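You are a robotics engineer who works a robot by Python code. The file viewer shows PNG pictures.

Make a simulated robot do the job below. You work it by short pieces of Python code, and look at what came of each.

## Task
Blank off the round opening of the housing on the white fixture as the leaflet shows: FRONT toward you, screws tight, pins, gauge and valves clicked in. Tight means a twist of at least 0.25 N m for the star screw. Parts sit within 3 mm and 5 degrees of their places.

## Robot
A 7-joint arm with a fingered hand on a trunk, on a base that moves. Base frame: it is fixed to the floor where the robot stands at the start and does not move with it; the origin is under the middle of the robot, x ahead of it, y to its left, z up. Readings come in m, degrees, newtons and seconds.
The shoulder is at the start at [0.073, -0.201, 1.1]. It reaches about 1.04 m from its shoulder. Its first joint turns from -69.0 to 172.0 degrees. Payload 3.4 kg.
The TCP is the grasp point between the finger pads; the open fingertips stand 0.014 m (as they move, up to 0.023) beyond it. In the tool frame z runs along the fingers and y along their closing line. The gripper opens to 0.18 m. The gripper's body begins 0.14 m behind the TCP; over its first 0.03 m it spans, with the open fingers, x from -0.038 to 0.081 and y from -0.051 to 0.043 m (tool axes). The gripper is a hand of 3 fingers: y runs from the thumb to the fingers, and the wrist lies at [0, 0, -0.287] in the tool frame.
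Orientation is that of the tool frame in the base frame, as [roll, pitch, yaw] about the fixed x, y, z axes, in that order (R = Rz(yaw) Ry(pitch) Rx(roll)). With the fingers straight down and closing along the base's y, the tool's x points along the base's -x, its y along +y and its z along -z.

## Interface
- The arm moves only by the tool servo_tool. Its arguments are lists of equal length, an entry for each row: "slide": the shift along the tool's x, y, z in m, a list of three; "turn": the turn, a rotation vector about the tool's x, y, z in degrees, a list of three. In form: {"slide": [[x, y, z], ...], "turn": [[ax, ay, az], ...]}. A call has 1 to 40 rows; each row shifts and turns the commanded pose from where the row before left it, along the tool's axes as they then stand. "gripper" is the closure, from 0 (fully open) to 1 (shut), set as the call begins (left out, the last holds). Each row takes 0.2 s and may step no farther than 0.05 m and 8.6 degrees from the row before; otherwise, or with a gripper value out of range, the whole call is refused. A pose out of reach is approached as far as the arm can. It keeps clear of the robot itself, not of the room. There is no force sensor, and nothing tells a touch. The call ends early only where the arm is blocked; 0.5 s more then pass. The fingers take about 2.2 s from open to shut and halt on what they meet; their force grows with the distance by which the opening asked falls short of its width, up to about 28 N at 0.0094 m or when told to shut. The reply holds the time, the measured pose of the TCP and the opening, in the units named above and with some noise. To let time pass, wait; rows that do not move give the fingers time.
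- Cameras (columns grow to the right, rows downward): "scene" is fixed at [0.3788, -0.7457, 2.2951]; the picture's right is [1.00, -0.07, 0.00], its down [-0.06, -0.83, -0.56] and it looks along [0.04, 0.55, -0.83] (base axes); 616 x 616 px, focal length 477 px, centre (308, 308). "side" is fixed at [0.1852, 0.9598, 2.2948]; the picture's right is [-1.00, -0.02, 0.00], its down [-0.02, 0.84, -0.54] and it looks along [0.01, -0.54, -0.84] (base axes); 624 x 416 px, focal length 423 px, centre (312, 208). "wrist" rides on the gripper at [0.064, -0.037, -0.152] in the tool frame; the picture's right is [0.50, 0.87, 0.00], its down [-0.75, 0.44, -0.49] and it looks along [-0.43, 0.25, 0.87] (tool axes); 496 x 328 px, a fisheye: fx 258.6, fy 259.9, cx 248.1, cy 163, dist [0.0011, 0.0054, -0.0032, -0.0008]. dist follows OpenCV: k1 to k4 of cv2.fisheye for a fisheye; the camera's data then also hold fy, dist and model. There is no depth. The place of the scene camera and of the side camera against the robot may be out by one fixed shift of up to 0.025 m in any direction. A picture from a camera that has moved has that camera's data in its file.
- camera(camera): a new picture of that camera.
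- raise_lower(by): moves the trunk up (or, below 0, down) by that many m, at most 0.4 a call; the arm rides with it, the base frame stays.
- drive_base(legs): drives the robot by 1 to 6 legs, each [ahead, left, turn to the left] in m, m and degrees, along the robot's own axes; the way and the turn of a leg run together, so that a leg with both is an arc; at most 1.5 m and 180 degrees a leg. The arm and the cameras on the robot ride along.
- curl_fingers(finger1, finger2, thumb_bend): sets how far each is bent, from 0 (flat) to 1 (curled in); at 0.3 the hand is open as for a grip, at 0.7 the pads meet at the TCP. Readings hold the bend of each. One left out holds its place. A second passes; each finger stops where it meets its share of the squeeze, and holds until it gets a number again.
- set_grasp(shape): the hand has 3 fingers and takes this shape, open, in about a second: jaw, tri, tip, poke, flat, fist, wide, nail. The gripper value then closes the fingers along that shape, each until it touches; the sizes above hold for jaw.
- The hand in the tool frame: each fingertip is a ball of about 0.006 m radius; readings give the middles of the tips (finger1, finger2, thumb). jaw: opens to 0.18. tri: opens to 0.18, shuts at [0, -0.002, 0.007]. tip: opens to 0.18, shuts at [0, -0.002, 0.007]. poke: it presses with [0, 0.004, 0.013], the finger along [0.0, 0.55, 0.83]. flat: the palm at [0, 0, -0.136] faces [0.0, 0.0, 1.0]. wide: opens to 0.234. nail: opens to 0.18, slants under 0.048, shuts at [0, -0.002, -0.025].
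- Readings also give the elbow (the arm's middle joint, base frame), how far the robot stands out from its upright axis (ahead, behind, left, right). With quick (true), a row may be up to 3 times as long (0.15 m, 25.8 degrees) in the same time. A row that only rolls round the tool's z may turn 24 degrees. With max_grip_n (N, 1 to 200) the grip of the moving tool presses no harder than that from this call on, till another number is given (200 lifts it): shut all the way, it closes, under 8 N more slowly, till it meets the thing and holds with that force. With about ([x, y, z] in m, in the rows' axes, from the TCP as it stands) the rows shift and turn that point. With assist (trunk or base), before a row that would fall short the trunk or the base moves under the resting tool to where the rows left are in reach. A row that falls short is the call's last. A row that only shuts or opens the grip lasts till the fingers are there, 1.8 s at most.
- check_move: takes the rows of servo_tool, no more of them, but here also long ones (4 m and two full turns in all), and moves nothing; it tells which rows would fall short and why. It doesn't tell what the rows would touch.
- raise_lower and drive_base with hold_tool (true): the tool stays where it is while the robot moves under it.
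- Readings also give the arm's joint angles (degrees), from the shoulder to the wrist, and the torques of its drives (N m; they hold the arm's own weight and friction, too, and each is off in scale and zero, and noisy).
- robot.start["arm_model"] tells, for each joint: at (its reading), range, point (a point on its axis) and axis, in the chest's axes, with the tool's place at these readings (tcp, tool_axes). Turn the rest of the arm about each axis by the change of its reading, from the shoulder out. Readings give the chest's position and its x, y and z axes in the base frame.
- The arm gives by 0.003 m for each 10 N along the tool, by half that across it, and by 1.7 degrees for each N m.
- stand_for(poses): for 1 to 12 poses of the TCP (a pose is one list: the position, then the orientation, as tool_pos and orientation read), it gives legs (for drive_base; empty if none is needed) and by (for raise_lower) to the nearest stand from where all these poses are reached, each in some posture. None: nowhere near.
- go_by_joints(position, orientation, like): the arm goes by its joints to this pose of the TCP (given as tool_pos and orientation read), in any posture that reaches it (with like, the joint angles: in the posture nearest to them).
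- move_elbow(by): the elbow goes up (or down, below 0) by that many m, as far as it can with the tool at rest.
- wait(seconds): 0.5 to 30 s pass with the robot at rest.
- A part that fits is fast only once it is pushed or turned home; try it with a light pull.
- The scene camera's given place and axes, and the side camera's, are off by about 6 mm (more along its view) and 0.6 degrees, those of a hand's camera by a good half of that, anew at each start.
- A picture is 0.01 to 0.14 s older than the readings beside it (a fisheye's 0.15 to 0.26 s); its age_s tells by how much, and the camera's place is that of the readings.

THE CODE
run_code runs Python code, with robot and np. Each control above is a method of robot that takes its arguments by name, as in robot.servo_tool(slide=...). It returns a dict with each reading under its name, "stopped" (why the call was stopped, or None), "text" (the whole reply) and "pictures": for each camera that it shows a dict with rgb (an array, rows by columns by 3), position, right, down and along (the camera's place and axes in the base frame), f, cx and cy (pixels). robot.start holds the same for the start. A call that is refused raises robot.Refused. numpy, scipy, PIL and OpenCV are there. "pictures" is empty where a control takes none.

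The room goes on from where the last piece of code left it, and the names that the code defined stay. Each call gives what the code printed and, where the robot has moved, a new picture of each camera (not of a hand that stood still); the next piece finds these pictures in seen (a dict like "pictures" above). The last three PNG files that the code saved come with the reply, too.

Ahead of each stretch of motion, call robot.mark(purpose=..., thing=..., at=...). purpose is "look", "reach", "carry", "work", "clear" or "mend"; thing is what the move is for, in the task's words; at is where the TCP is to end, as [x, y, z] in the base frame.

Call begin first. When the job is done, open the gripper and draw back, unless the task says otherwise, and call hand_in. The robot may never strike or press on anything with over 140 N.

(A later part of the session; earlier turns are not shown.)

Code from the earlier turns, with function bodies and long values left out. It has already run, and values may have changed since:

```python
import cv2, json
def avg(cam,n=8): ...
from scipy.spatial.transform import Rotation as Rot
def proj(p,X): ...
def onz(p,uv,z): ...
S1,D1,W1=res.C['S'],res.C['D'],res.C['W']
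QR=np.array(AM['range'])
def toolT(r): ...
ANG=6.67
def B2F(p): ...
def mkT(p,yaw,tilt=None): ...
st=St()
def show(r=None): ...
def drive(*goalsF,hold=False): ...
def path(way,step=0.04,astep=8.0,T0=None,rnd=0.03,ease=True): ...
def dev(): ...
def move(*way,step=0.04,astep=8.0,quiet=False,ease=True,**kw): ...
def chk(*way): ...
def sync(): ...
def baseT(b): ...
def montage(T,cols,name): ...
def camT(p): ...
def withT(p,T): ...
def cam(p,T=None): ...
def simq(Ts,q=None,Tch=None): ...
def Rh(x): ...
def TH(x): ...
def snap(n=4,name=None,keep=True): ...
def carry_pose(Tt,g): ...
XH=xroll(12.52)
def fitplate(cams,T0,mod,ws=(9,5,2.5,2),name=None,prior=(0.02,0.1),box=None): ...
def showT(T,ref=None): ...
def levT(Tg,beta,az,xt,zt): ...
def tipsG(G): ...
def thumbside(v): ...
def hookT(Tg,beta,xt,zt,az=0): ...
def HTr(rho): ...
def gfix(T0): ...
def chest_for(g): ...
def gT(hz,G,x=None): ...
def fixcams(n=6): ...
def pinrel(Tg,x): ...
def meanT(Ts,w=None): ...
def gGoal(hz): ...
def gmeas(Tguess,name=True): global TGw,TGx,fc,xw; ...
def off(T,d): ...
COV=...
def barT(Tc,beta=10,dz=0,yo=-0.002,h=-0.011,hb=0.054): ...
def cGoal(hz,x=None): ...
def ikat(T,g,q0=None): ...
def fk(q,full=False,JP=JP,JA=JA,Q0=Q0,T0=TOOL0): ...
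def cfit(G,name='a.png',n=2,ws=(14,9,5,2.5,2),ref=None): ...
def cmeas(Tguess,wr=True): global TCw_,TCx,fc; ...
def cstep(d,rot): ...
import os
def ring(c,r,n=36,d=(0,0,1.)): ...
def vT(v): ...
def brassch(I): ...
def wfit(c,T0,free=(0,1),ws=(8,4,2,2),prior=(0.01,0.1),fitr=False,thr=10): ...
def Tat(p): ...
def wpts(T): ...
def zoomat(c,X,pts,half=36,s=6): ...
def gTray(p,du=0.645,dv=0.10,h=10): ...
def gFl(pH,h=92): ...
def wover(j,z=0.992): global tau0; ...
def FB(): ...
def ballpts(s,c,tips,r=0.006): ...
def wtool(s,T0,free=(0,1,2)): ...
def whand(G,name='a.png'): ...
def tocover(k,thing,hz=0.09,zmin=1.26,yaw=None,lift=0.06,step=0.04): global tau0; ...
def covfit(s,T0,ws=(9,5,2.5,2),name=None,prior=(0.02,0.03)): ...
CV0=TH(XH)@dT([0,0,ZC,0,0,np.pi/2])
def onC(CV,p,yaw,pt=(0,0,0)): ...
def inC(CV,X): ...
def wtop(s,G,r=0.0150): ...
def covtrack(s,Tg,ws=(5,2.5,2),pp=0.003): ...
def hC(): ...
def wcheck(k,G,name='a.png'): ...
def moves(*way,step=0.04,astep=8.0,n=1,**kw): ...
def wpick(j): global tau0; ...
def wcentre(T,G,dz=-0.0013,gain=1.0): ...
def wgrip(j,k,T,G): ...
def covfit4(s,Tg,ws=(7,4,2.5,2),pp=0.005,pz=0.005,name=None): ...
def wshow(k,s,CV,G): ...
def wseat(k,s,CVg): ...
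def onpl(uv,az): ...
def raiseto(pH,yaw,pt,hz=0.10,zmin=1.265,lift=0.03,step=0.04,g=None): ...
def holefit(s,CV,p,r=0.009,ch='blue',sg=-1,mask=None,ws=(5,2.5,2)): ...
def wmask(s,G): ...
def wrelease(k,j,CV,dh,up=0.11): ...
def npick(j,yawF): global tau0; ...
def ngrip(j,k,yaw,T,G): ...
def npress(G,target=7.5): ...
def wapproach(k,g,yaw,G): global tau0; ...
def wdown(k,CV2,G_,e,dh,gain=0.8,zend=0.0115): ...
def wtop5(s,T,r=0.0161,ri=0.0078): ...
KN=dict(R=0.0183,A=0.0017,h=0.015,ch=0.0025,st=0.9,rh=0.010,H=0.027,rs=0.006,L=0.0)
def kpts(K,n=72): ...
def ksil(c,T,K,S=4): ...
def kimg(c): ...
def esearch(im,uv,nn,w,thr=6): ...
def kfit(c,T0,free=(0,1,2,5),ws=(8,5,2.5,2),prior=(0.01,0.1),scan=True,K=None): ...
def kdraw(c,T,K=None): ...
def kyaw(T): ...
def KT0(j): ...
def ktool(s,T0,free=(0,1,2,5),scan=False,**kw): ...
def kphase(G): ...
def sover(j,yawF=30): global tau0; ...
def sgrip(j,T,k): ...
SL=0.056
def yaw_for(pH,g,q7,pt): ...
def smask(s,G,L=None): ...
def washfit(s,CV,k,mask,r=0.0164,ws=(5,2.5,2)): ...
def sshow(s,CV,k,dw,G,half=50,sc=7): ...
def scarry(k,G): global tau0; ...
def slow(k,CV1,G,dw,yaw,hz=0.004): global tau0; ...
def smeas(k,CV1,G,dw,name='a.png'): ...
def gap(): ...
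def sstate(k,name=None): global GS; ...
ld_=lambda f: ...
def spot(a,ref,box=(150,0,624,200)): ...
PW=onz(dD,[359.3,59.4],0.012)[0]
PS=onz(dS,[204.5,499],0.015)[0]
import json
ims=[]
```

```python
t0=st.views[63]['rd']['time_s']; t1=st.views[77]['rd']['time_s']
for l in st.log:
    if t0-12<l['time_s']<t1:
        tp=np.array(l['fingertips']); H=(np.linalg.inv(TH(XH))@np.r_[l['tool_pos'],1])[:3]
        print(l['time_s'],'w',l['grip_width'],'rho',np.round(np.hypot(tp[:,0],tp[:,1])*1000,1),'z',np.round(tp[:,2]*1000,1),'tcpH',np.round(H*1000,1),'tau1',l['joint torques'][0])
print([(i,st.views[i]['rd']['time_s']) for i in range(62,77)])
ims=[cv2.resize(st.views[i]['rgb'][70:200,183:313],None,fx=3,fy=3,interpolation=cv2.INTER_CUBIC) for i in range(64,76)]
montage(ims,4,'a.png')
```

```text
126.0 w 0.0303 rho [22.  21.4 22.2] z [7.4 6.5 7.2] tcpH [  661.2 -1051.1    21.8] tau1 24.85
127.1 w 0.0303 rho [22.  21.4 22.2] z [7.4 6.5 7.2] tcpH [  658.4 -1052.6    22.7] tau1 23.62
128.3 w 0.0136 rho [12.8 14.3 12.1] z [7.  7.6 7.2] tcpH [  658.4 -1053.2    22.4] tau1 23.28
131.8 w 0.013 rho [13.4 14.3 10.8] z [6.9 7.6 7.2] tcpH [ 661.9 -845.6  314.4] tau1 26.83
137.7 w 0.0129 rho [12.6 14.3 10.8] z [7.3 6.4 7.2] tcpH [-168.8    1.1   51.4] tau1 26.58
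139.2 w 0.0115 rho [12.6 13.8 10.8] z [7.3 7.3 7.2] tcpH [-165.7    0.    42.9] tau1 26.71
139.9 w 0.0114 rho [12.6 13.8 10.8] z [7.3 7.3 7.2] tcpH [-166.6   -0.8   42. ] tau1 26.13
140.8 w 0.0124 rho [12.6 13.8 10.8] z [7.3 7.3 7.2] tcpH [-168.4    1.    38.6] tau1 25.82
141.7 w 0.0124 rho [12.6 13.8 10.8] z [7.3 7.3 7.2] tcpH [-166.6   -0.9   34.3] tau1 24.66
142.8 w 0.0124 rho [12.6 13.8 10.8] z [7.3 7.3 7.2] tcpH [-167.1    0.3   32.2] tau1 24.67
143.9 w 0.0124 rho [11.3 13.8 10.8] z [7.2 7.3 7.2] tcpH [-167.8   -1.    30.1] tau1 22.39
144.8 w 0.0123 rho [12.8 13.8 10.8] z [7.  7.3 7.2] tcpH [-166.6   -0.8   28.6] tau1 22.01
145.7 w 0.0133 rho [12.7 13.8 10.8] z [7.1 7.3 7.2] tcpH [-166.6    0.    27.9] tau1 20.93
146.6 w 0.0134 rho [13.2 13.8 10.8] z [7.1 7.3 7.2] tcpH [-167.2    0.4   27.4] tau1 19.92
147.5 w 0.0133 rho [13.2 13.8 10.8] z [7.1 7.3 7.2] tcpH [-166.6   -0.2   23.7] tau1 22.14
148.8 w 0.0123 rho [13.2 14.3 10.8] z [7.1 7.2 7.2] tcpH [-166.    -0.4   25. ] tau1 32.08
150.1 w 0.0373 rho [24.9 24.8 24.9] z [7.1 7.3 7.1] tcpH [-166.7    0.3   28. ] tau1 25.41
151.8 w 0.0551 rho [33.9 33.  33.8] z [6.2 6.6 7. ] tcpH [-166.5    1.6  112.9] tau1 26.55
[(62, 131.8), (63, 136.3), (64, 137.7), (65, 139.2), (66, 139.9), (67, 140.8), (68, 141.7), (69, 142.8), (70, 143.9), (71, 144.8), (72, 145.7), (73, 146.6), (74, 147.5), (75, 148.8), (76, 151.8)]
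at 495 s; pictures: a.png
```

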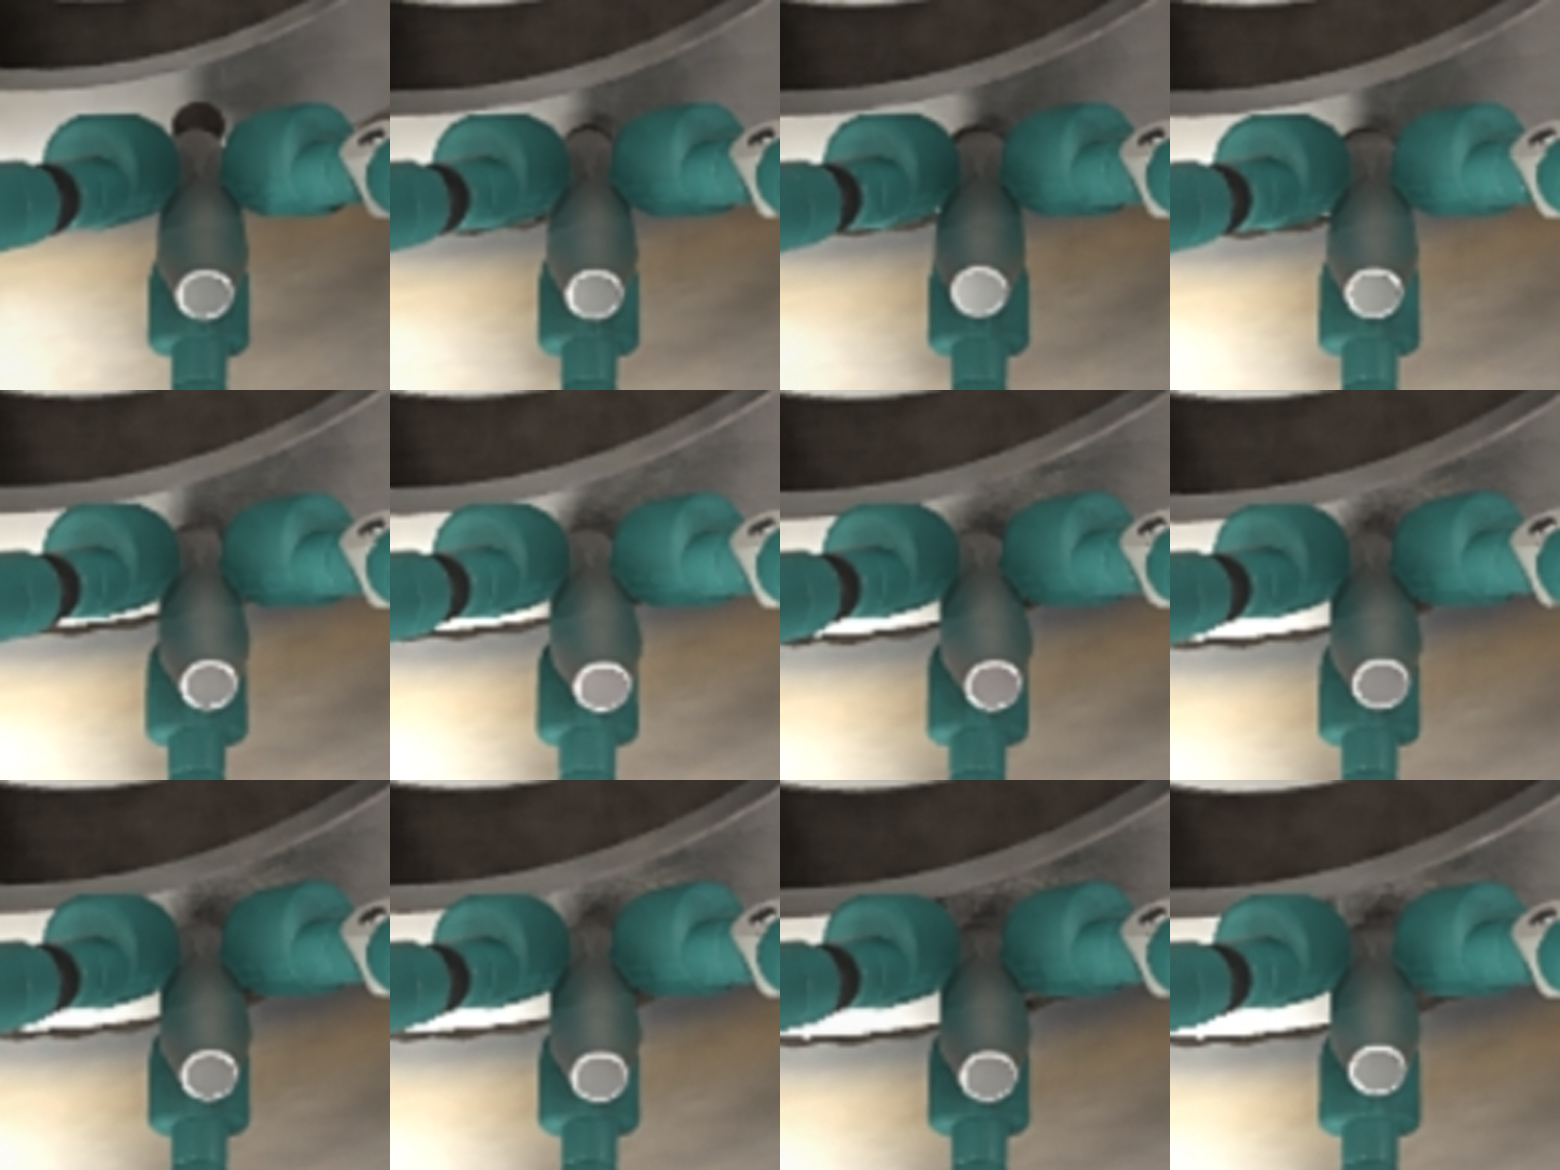

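```python
B_=baseT(st.r['robot x, y, heading'])
for p_,yw in (((0.45,-0.2,0.02),0),((0.3,-0.45,0.02),0),((0.1,-0.5,0.02),0),((0.45,-0.2,0.10),0)):
    T=B_@mkT(p_,yw); print(p_); chk(T)
am=robot.start['arm_model']; print(am if isinstance(am,str) else json.dumps(am)[:1800]); print(QR)
```

```text
(0.45, -0.2, 0.02)
would fall short: row 1 (row 1: joint 4 at its end (1 is at the shoulder); short by 0.555 m and 49.0 degrees; the last pose is in reach with the trunk moved by -0.45 m; with assist the robot looks for a place from which the rows are in reach)
fingertips at the last pose, as now bent (base frame): [[0.055, 0.312, 0.016], [0.048, 0.311, 0.014], [0.05, 0.317, 0.015]]
(0.3, -0.45, 0.02)
would fall short: row 1 (row 1: joint 4 at its end (1 is at the shoulder); short by 0.509 m and 43.0 degrees; the last pose is in reach with the trunk moved by -0.45 m; with assist the robot looks for a place from which the rows are in reach)
fingertips at the last pose, as now bent (base frame): [[0.324, 0.201, 0.016], [0.317, 0.2, 0.014], [0.319, 0.206, 0.015]]
(0.1, -0.5, 0.02)
would fall short: row 1 (row 1: joint 4 at its end (1 is at the shoulder); short by 0.469 m and 37.0 degrees; the last pose is in reach with the trunk moved by -0.45 m; with assist the robot looks for a place from which the rows are in reach)
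fingertips at the last pose, as now bent (base frame): [[0.403, 0.011, 0.016], [0.396, 0.01, 0.014], [0.398, 0.016, 0.015]]
(0.45, -0.2, 0.1)
would fall short: row 1 (row 1: joint 4 at its end (1 is at the shoulder); short by 0.465 m and 44.0 degrees; the last pose is in reach with the trunk moved by -0.4 m; with assist the robot looks for a place from which the rows are in reach)
fingertips at the last pose, as now bent (base frame): [[0.055, 0.312, 0.096], [0.048, 0.311, 0.094], [0.05, 0.317, 0.095]]
{"at": [23.62, 146.54, 3.22, 77.87, -35.5, 115.16, 85.5], "range": [[-66.0, 170.0], [-23.0, 147.0], [-147.0, 147.0], [2.0, 144.0], [-164.0, 164.0], [-115.0, 115.0], [-172.0, 172.0]], "point": [[0.0175, -0.1206, 0.0009], [0.0174, -0.1955, 0.0012], [-0.0214, -0.2587, 0.0897], [-0.0831, -0.4046, 0.3099], [-0.0076, -0.4298, 0.3972], [0.1935, -0.3801, 0.538], [0.2034, -0.3805, 0.484]], "axis": [[-0.0009, -1.0, 0.0049], [-0.9154, -0.0011, -0.4026], [-0.3364, -0.5473, 0.7664], [-0.2724, 0.8355, 0.4772], [0.8107, -0.0679, 0.5815], [0.0792, 0.9968, 0.0059], [0.1805, -0.0085, -0.9835]], "slides": [false, false, false, false, false, false, false], "tcp": [0.2453, -0.3825, 0.2556], "tool_axes": [[-0.9836, 0.0005, -0.1805], [0.002, 1.0, -0.0083], [0.1805, -0.0085, -0.9835]]}
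[[ -66.  170.]
 [ -23.  147.]
 [-147.  147.]
 [   2.  144.]
 [-164.  164.]
 [-115.  115.]
 [-172.  172.]]
at 495 s; pictures: scene, wrist, side
```

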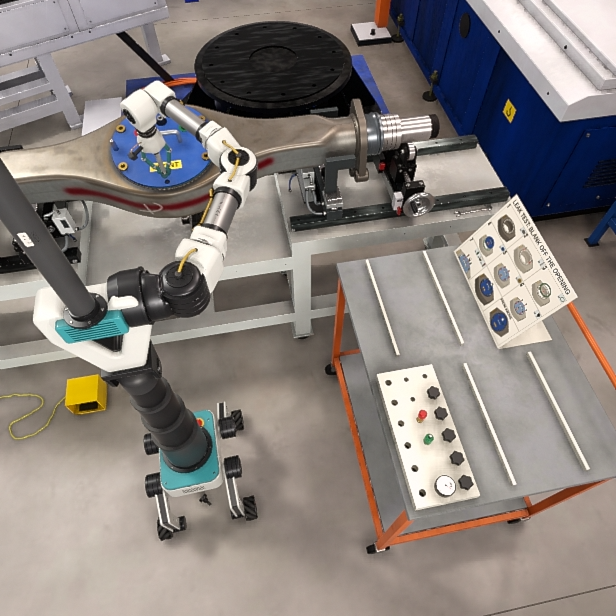

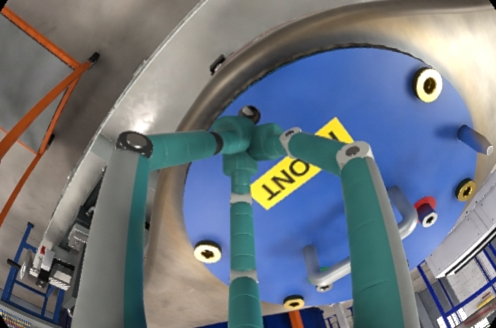

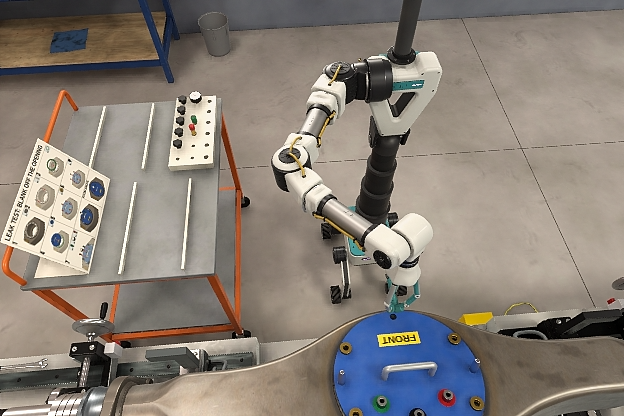

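```python
robot.mark(purpose='mend',thing='star screw 1 on the floor',at=[round(PS[0],3),round(PS[1],3),0.02])
b=st.r['robot x, y, heading']; B_=baseT(b)
T1=off(st.T,Rh(XH)[:,2]*0.05); T2=B_@mkT([0.58,-0.2,1.2],30)
print(np.round(simq(path([T1,T2])[::4]),0))
move(T1,T2,gripper=0.55,max_grip_n=13)
fc=fixcams(); TCx=fitplate(fc,CV0,COV,ws=(9,5,2.5,2,2)); showT(TCx,CV0)
f=B2F(b[:2]); h=b[2]-ANG; u=np.array([np.cos(np.radians(h)),np.sin(np.radians(h))]); print('screw beside the centre line',np.cross(u,B2F(PS)[:2]-f))
```

```text
[[  96.   32.  -83.   70.  -97.   92. -158.    0.    0.   -1.    1.]
 [  98.   34.  -82.   73.  -95.   98. -132.    0.    0.   -1.    1.]
 [  96.   39.  -82.   77.  -91.  101. -101.    0.    0.   -1.    1.]]
t 498.4 pos [0.031, 0.4471, 1.201] ori [-179.9, 0.1, 128.5] w 0.0811 q [93.7, 42.1, -80.6, 80.5, -89.4, 102.2, -81.3] base [-0.0815, -0.157, 98.5] stop None
  meas-cmd mm [ 0.43  0.91  1.   -0.14  0.02 -0.  ]
  plate: n [125, 115] med px 0.18
   [-4.3 -0.2 -0.3] mm [ 0.81 -0.89  1.23] deg
screw beside the centre line 0.014290223173013818
at 498 s; pictures: scene, wrist, side
```

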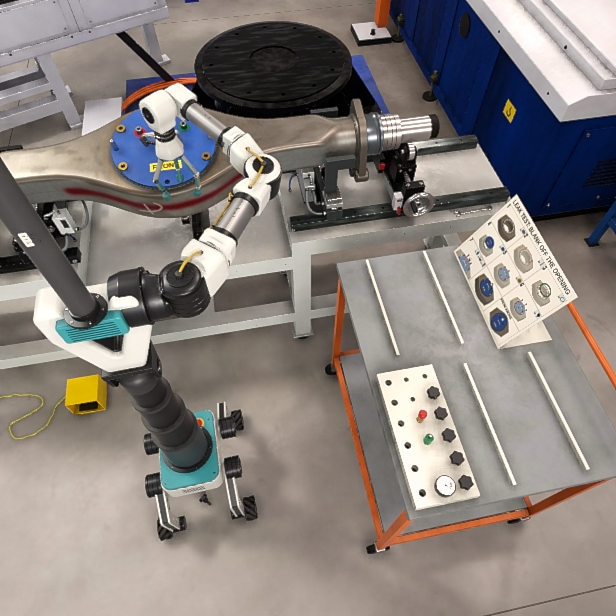

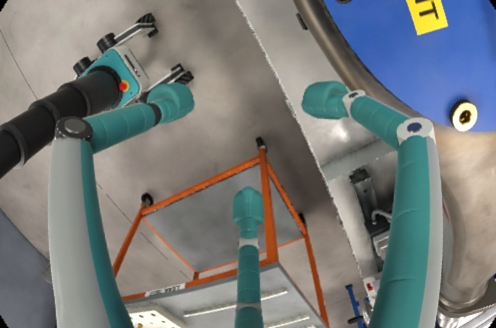

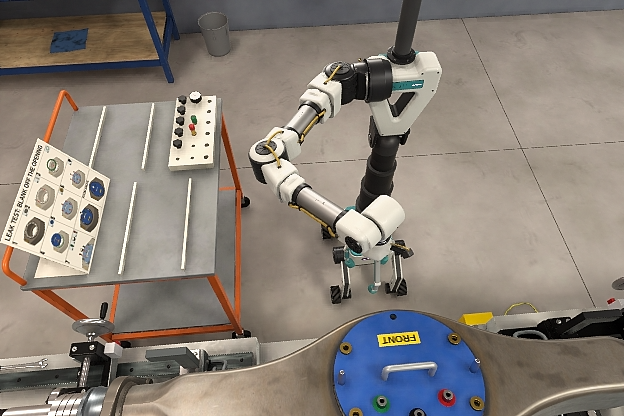

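```python
old=ld_('pics/1824_side.png').astype(np.float32).mean(-1); new=fc[1]['rgb'].astype(np.float32).mean(-1)
def shiftof(a,b,box):
    x0,y0,x1,y1=box; W=np.eye(2,3,dtype=np.float32)
    cc,W=cv2.findTransformECC(a[y0:y1,x0:x1].copy(),b[y0:y1,x0:x1].copy(),W,cv2.MOTION_TRANSLATION,(3,50,1e-5),None,1); return np.round(W[:,2],2),round(cc,3)
for nm,box in (('label',(372,328,426,350)),('handle',(378,358,442,384)),('green',(368,392,394,414)),('red',(434,386,460,410)),('pinR',(334,366,350,388)),('pinL',(466,354,484,376)),('w11',(337,340,355,357)),('w7',(445,330,463,347)),('fixture',(130,345,210,385))):
    print(nm,shiftof(old,new,box))
```

```text
label (array([-0.02, -0.03], dtype=float32), 0.994)
handle (array([-0.01, -0.02], dtype=float32), 0.997)
green (array([-0.03, -0.01], dtype=float32), 0.994)
red (array([ 0.02, -0.06], dtype=float32), 0.981)
pinR (array([ 0.01, -0.07], dtype=float32), 0.979)
pinL (array([-0.,  0.], dtype=float32), 0.985)
w11 (array([ 0.03, -0.05], dtype=float32), 0.984)
w7 (array([ 0.03, -0.04], dtype=float32), 0.984)
fixture (array([0.01, 0.  ], dtype=float32), 0.998)
at 498 s; pictures: none, as the robot has not moved
```

```python
g1=np.r_[f-u*0.50,h]; g2=(-0.33,-1.50,h)
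drive(tuple(g1),g2)
s_=avg('scene',8); dS=withT(s_,camT(S1)); d_=avg('side',8); dD=withT(d_,camT(D1))
montage([zoomat(dS,PS,None,30,12),zoomat(dD,PS,None,30,12),zoomat(dD,PW,None,30,12),zoomat(dD,PW,None,10,36)],2,'a.png')
```

```text
base F [-0.3314 -1.5093] 90.73 None
at 504 s; pictures: scene, wrist, side, a.png
```

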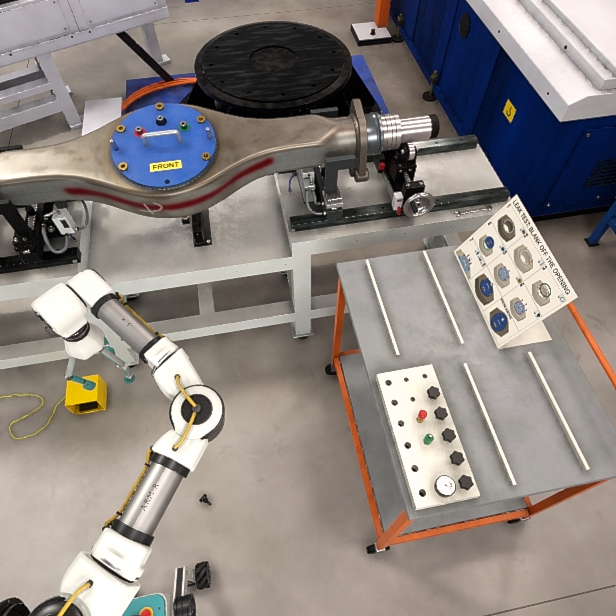

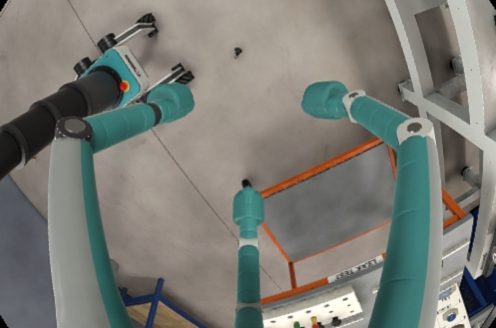

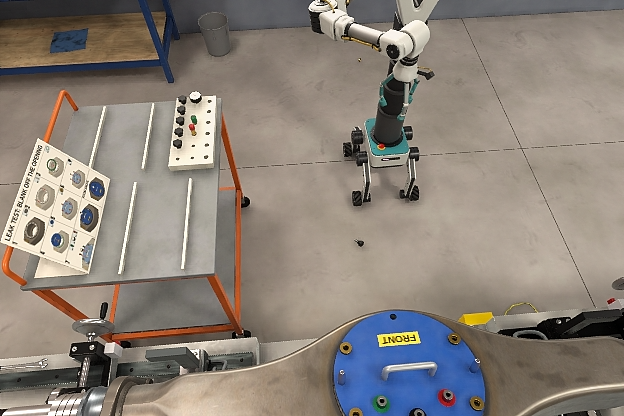

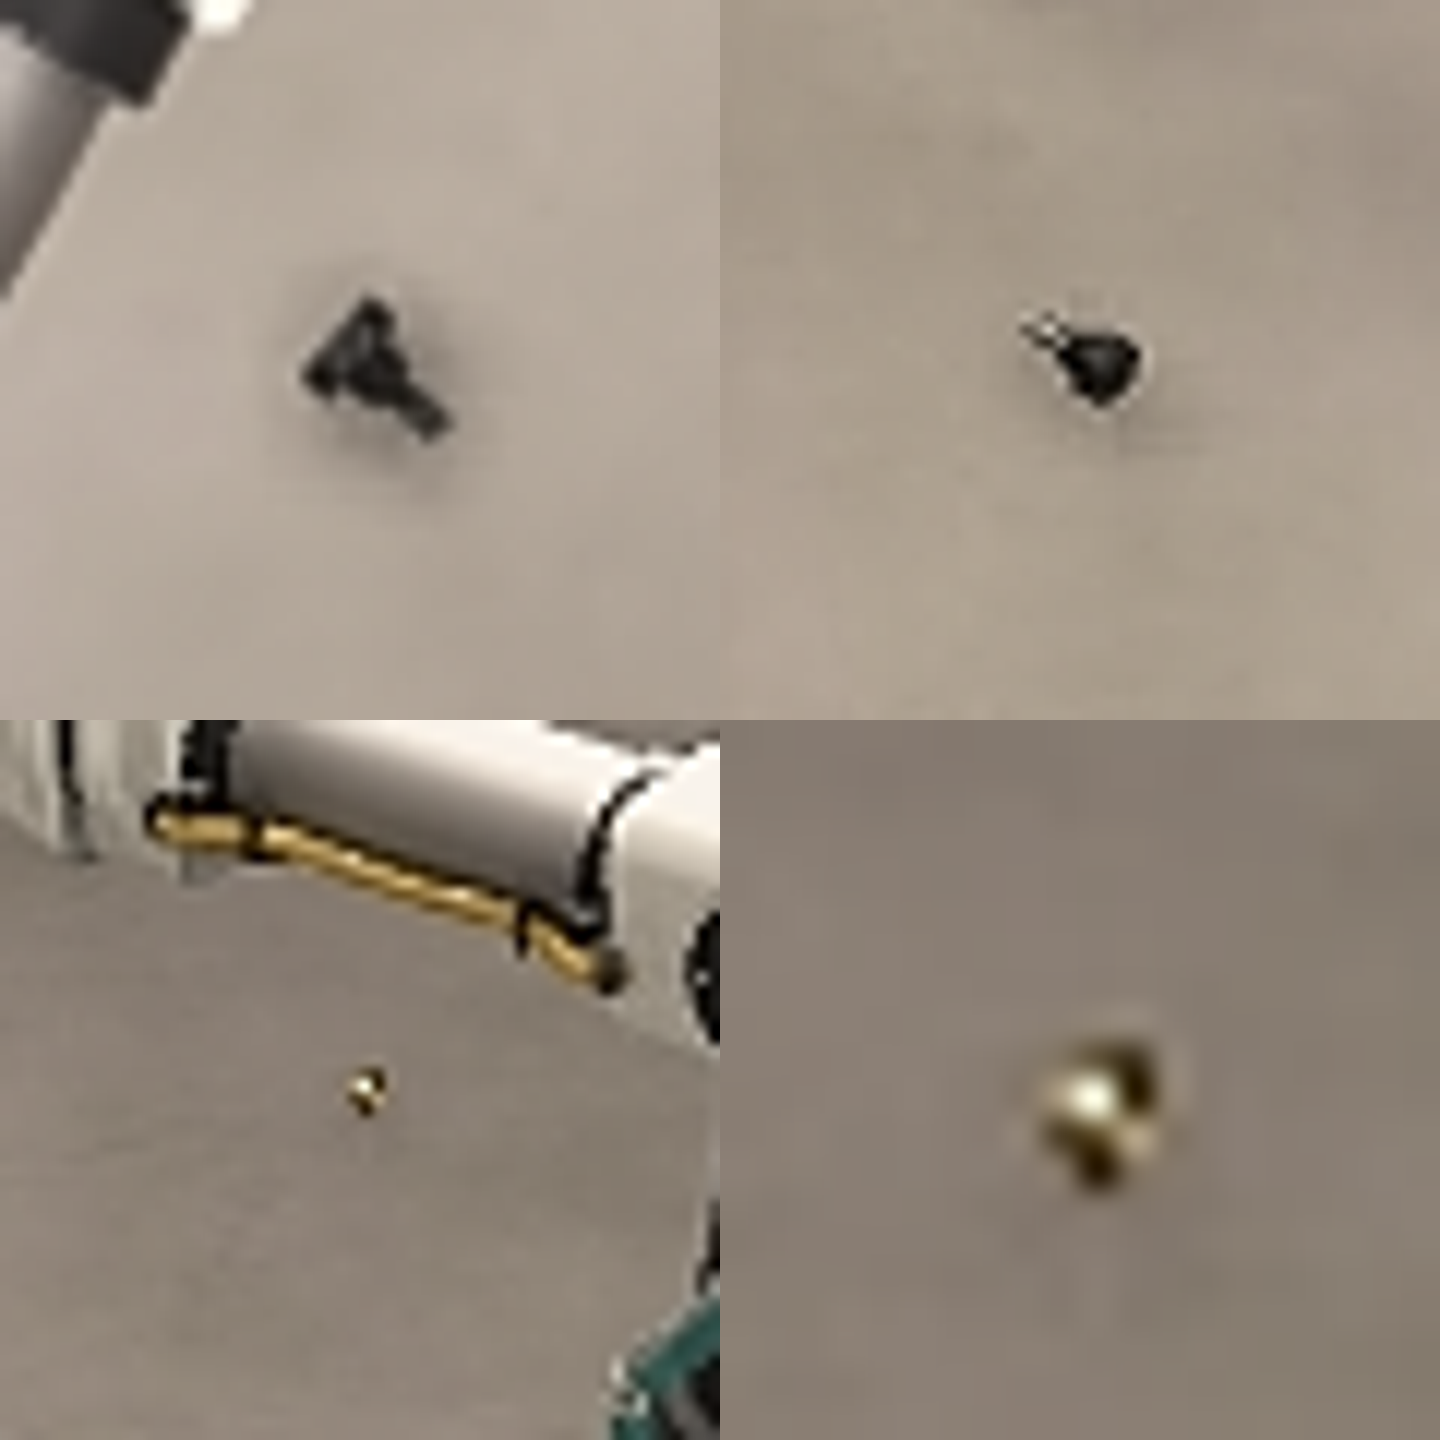

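```python
from PIL import Image
a=avg('scene',4); b=avg('side',4); p=snap(3)
Image.fromarray(np.clip(a['rgb'],0,255).astype(np.uint8)).resize((1232,1232),Image.LANCZOS).save('a.png')
Image.fromarray(np.clip(b['rgb'],0,255).astype(np.uint8)).resize((1248,832),Image.LANCZOS).save('b.png')
Image.fromarray(np.clip(p['rgb'],0,255).astype(np.uint8)).resize((992,656),Image.LANCZOS).save('c.png')
```

```text
at 504 s; pictures: a.png, b.png, c.png
```

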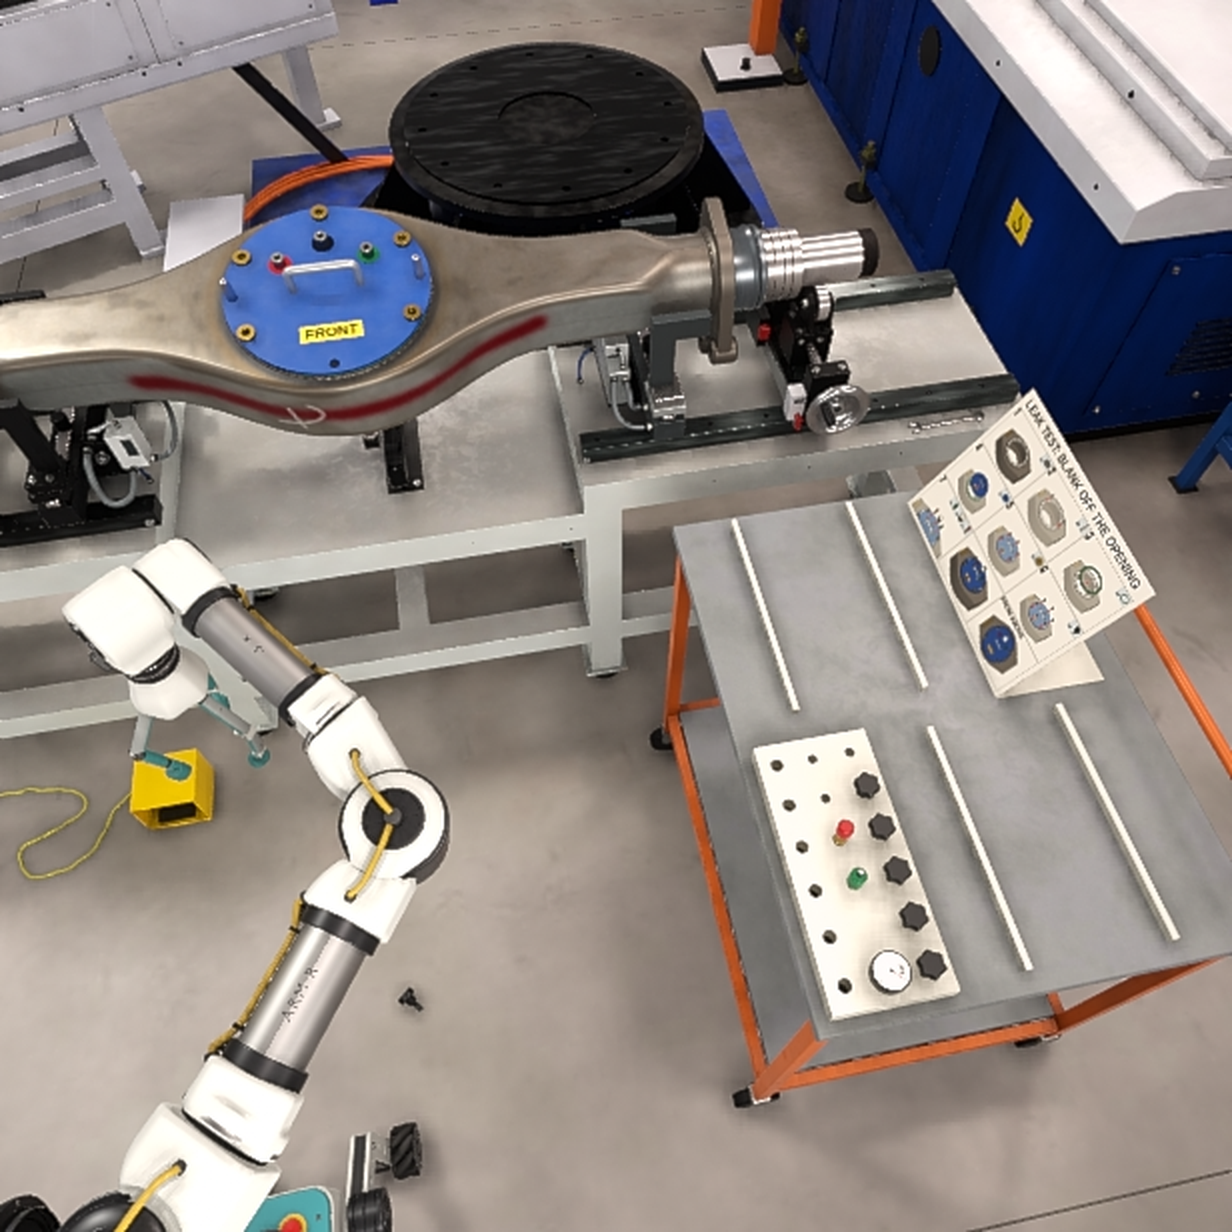

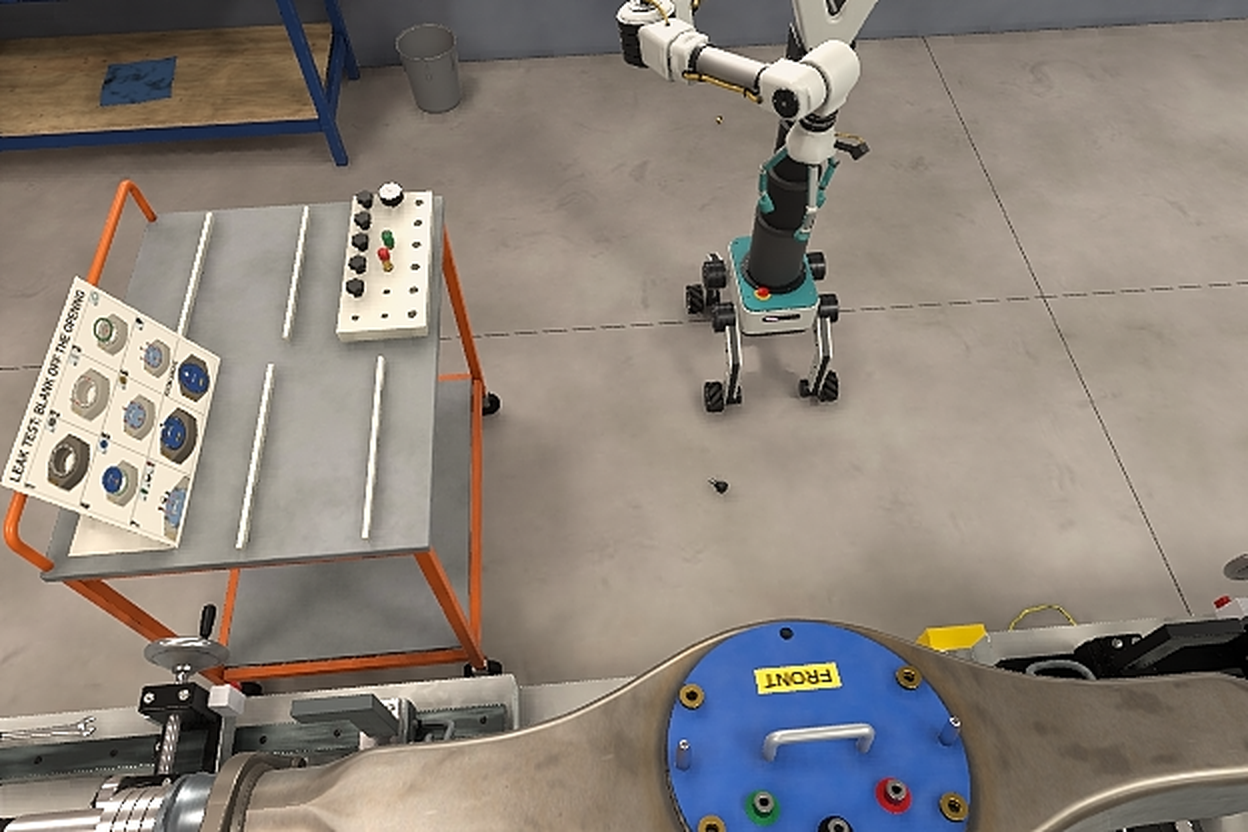

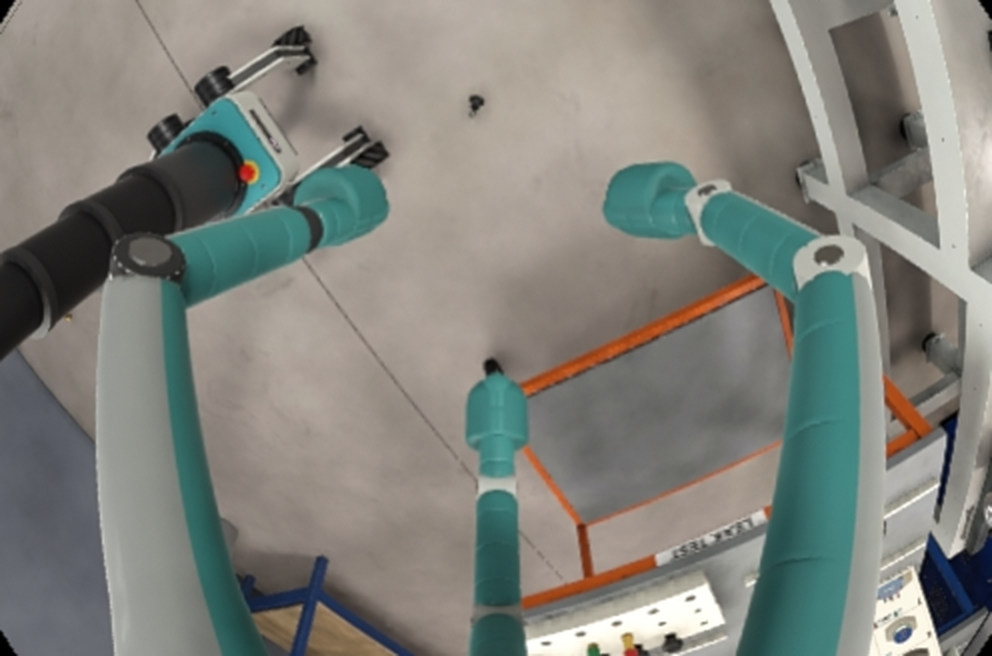

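```python
robot.mark(purpose='mend',thing='star screw that fell to the floor',at=[-0.079,-0.274,0.02])
r=robot.raise_lower(by=-0.4); print(r['stopped'],r['trunk travel left (down, up)'])
r=robot.raise_lower(by=max(-0.4,r['trunk travel left (down, up)'][0])); st.r=r; st.T=toolT(r); print(r['text']); print(sync())
```

```text
None [-0.097, 0.445]
time_s: 510.6
tool_pos: [-0.0998, -0.2054, 0.7053]
orientation: [-180.0, 0.1, 127.8]
grip_width: 0.0811
shape: jaw
bend: [0.52, 0.52, 0.52]
fingertips: [[0.0398, 0.0231, 0.0083], [-0.0416, 0.0226, 0.0084], [-0.0001, -0.0472, 0.0077]]
joint angles: [110.6, 51.5, -55.3, 113.0, -88.4, 115.7, -60.7]
joint torques: [20.03, 2.73, 8.91, 0.13, 0.51, -0.18, -0.01]
elbow: [0.2007, -0.3041, 0.8434]
trunk travel left (down, up): [0.0, 0.542]
robot x, y, heading: [-0.2168, -0.8096, 97.4]
stands out: [0.691, 0.288, 0.264, 0.573]
chest position: [-0.2363, -0.6346, 0.8939]
chest axes: [[-0.1144, 0.8213, -0.5589], [-0.9909, -0.1348, 0.0046], [-0.0716, 0.5543, 0.8292]]
[ 0.94 -1.11  1.71  0.01  0.04  0.02]
at 511 s; pictures: scene, wrist, side
```

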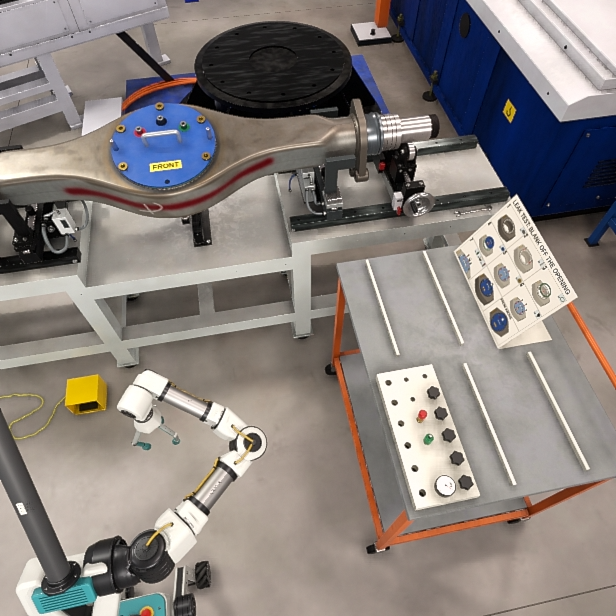

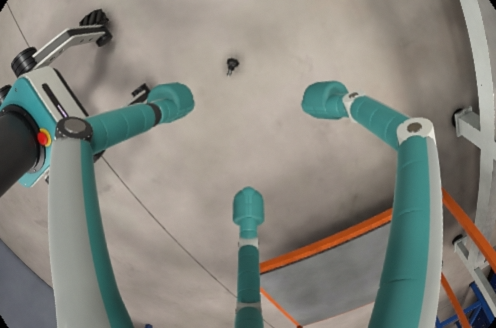

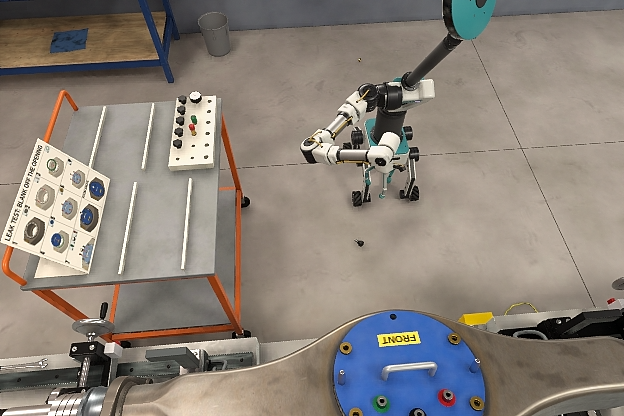

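```python
s=snap(4,'floor hi'); c=cam(s)
Image.fromarray(zoomat(c,PS,PS[None],20,18)).save('a.png')
chk(mkT([PS[0],PS[1],0.12],46.7),mkT([PS[0],PS[1],0.012],46.7))
```

```text
every row is in reach
fingertips at the last pose, as now bent (base frame): [[-0.034, -0.261, 0.004], [-0.09, -0.32, 0.004], [-0.112, -0.242, 0.004]]
at 511 s; pictures: scene, wrist, side, a.png
```

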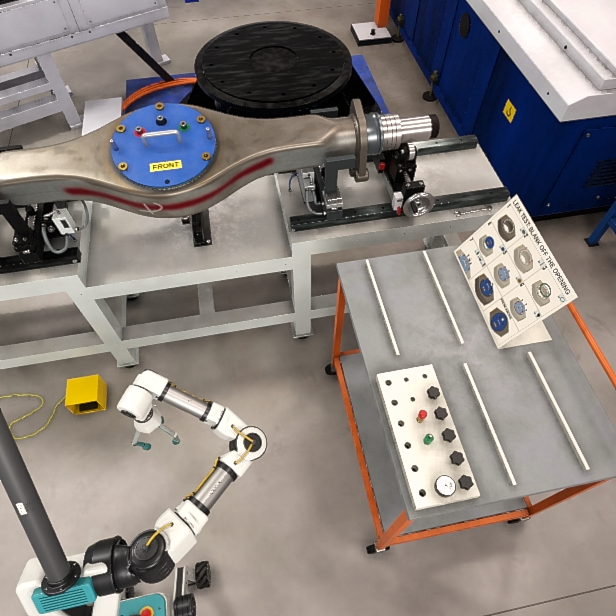

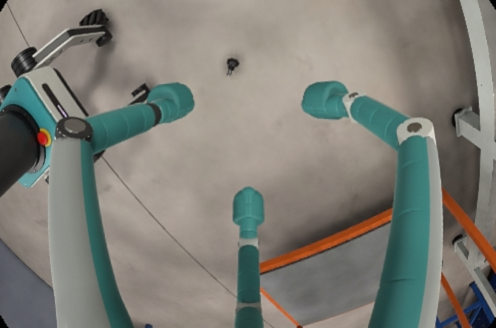

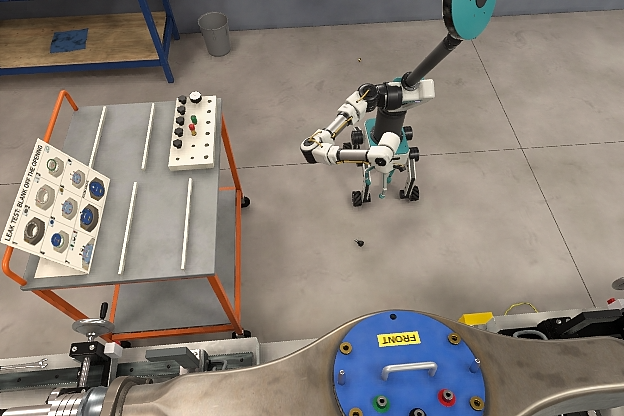

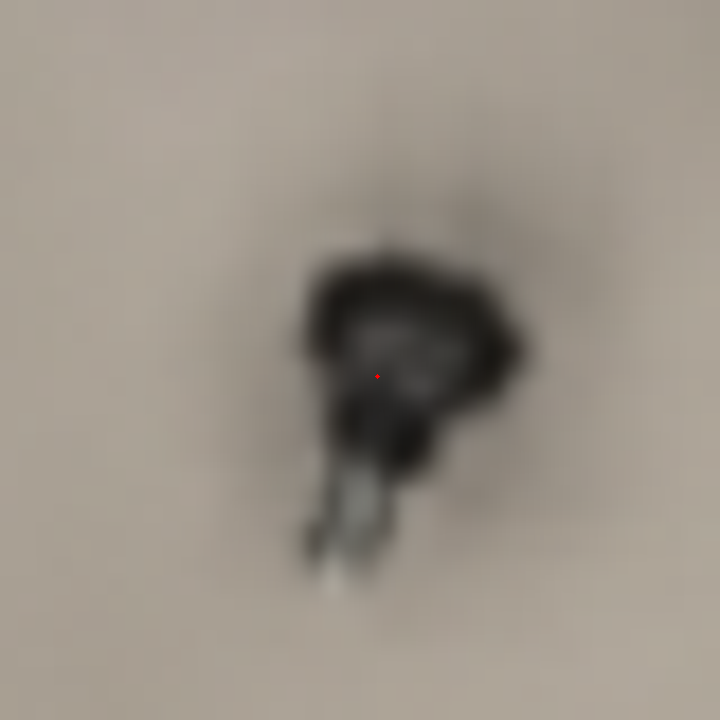

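```python
uv=proj(c,PS)[0]; x0=int(uv[0]-20); y0=int(uv[1]-20)
px=lambda a,b:np.array([(a+.5)/18-.5+x0,(b+.5)/18-.5+y0])
tipp=onz(c,px(343,572),0.006)[0]; kn=onz(c,px(412,335),0.017)[0]; az=np.degrees(np.arctan2(*(kn-tipp)[[1,0]])); print(tipp,kn,az,np.linalg.norm(kn-tipp))
yw=az-90
Tg=mkT([kn[0],kn[1],0.085],yw)
print(np.round(simq(path([Tg]))[::3],2))
if abs(yw-46.7)<20:
    moves(mkT([kn[0],kn[1],0.25],yw),Tg,gripper=0.6); show(); print(dev()); tau0=np.array(st.r['joint torques'])
    s=snap(4,'floor mid'); c=cam(s); Image.fromarray(zoomat(c,kn,np.array([kn,tipp]),70,6)).save('a.png')
```

```text
[-0.0465 -0.2954  0.006 ] [-0.0831 -0.2652  0.017 ] 140.51384795525038 0.04868569400859747
[[ 108.86   52.07  -55.97  113.82  -89.86  114.1   -59.04    0.      0.15   -1.06    0.83]
 [  96.82   55.96  -60.53  117.8  -100.34  102.77  -46.53    0.      0.16   -1.1     0.79]
 [  85.44   56.62  -65.19  115.79 -111.76   91.47  -34.3     0.      0.17   -1.12    0.75]
 [  75.16   53.95  -68.54  107.99 -121.92   80.4   -22.57    0.      0.16   -1.14    0.7 ]
 [  66.28   48.21  -69.78   94.72 -129.5    69.3   -12.21    0.      0.13   -1.16    0.65]
 [  59.19   39.29  -68.8    75.37 -133.8    57.32   -4.82    0.      0.08   -1.17    0.6 ]]
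t 515.3 pos [-0.0828, -0.2669, 0.0833] ori [-180.0, -0.1, 50.5] w 0.0716 q [66.2, 39.0, -82.7, 72.8, -129.9, 50.7, 2.9] base [-0.2168, -0.8098, 97.4] stop None
[ 0.27 -1.7  -1.7   0.08 -0.06 -0.01]
at 515 s; pictures: scene, wrist, side, a.png
```

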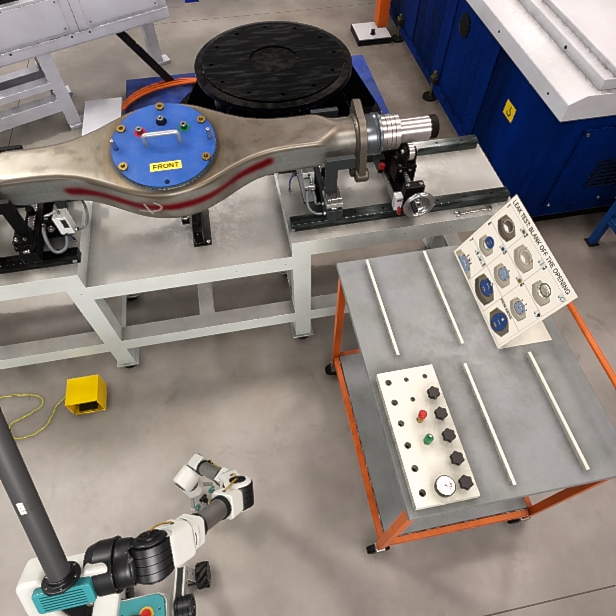

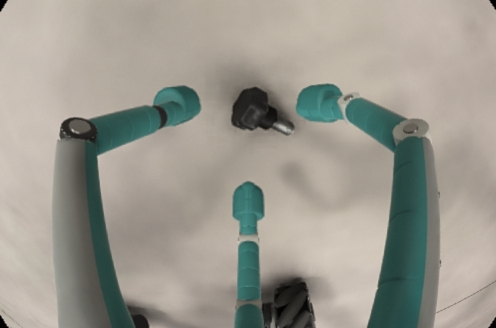

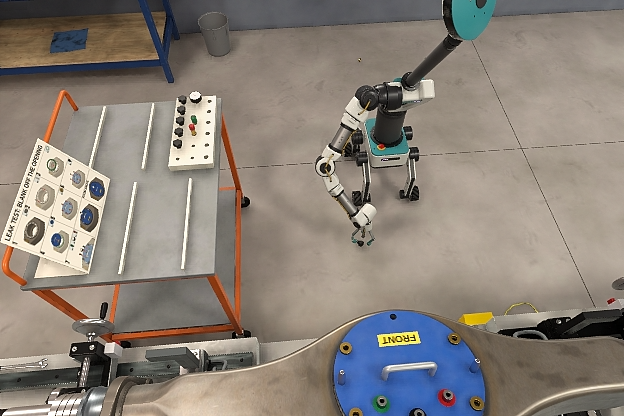

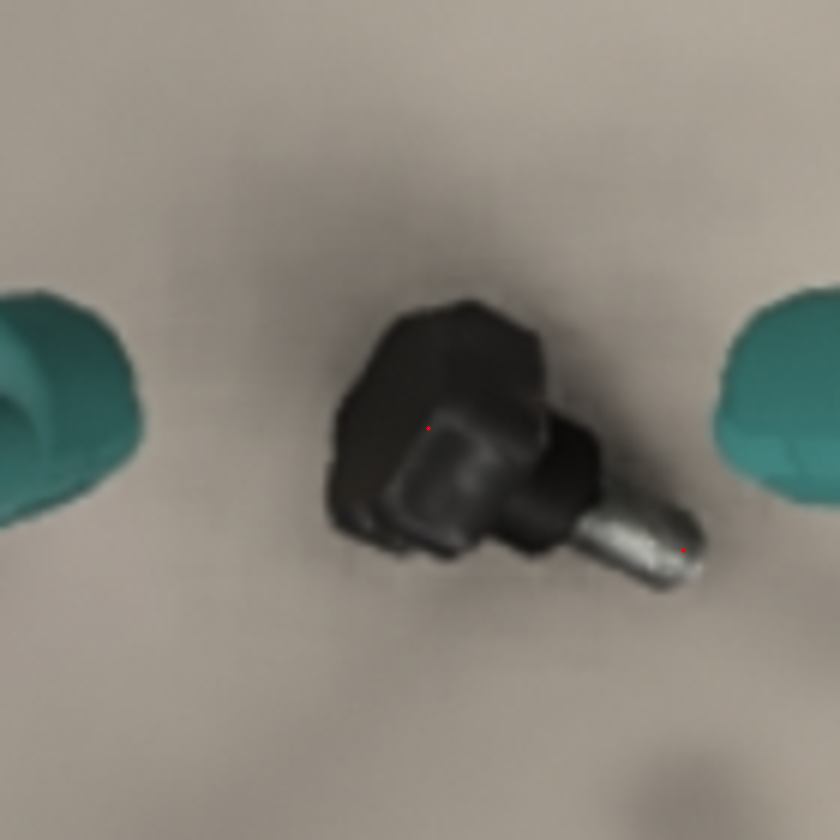

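```python
def lyingT(x,y,z,az,el,ph):
    a,e=np.radians([az,el]); zz=np.array([np.cos(a)*np.cos(e),np.sin(a)*np.cos(e),np.sin(e)]); yy=np.array([-np.sin(a),np.cos(a),0]); xx=np.cross(yy,zz)
    T=np.eye(4); T[:3,:3]=np.c_[xx,yy,zz]@Rot.from_euler('z',ph,degrees=True).as_matrix(); T[:3,3]=[x,y,z]; return T
def smodel(T,K=KN):
    a=np.linspace(0,2*np.pi,24,endpoint=False); U=np.c_[np.cos(a),np.sin(a)]
    P=kpts(K); Q=np.vstack([P[0][::2],P[4][::2],P[6][::3],np.c_[U*0.006,0*a-SL]]+[np.c_[U[::6]*0.006,0*a[::6]+z] for z in (-0.035,-0.045)])
    return Q@T[:3,:3].T+T[:3,3]
T0=lyingT(kn[0],kn[1],0.0195,az,14,30)
T1=kfit(c,T0,free=(0,1,2,3,4,5),scan=True,prior=(0.004,0.1)); print(kfit.info); 
def azel(T): z=T[:3,2]; return np.round([np.degrees(np.arctan2(z[1],z[0])),np.degrees(np.arcsin(z[2]))],1)
print(T1[:3,3],azel(T1),smodel(T1)[:,2].min(),(T1@[0,0,-SL,1]))
montage([zoomat(c,kn,smodel(T0),50,8),zoomat(c,kn,smodel(T1),50,8)],2,'a.png')
```

```text
{'n': 146, 'good': 93, 'med': 0.35}
[-0.0856 -0.2588  0.0305] [137.6  21.4] 0.004497844522500329 [-0.0471 -0.294   0.0101  1.    ]
at 515 s; pictures: a.png
```

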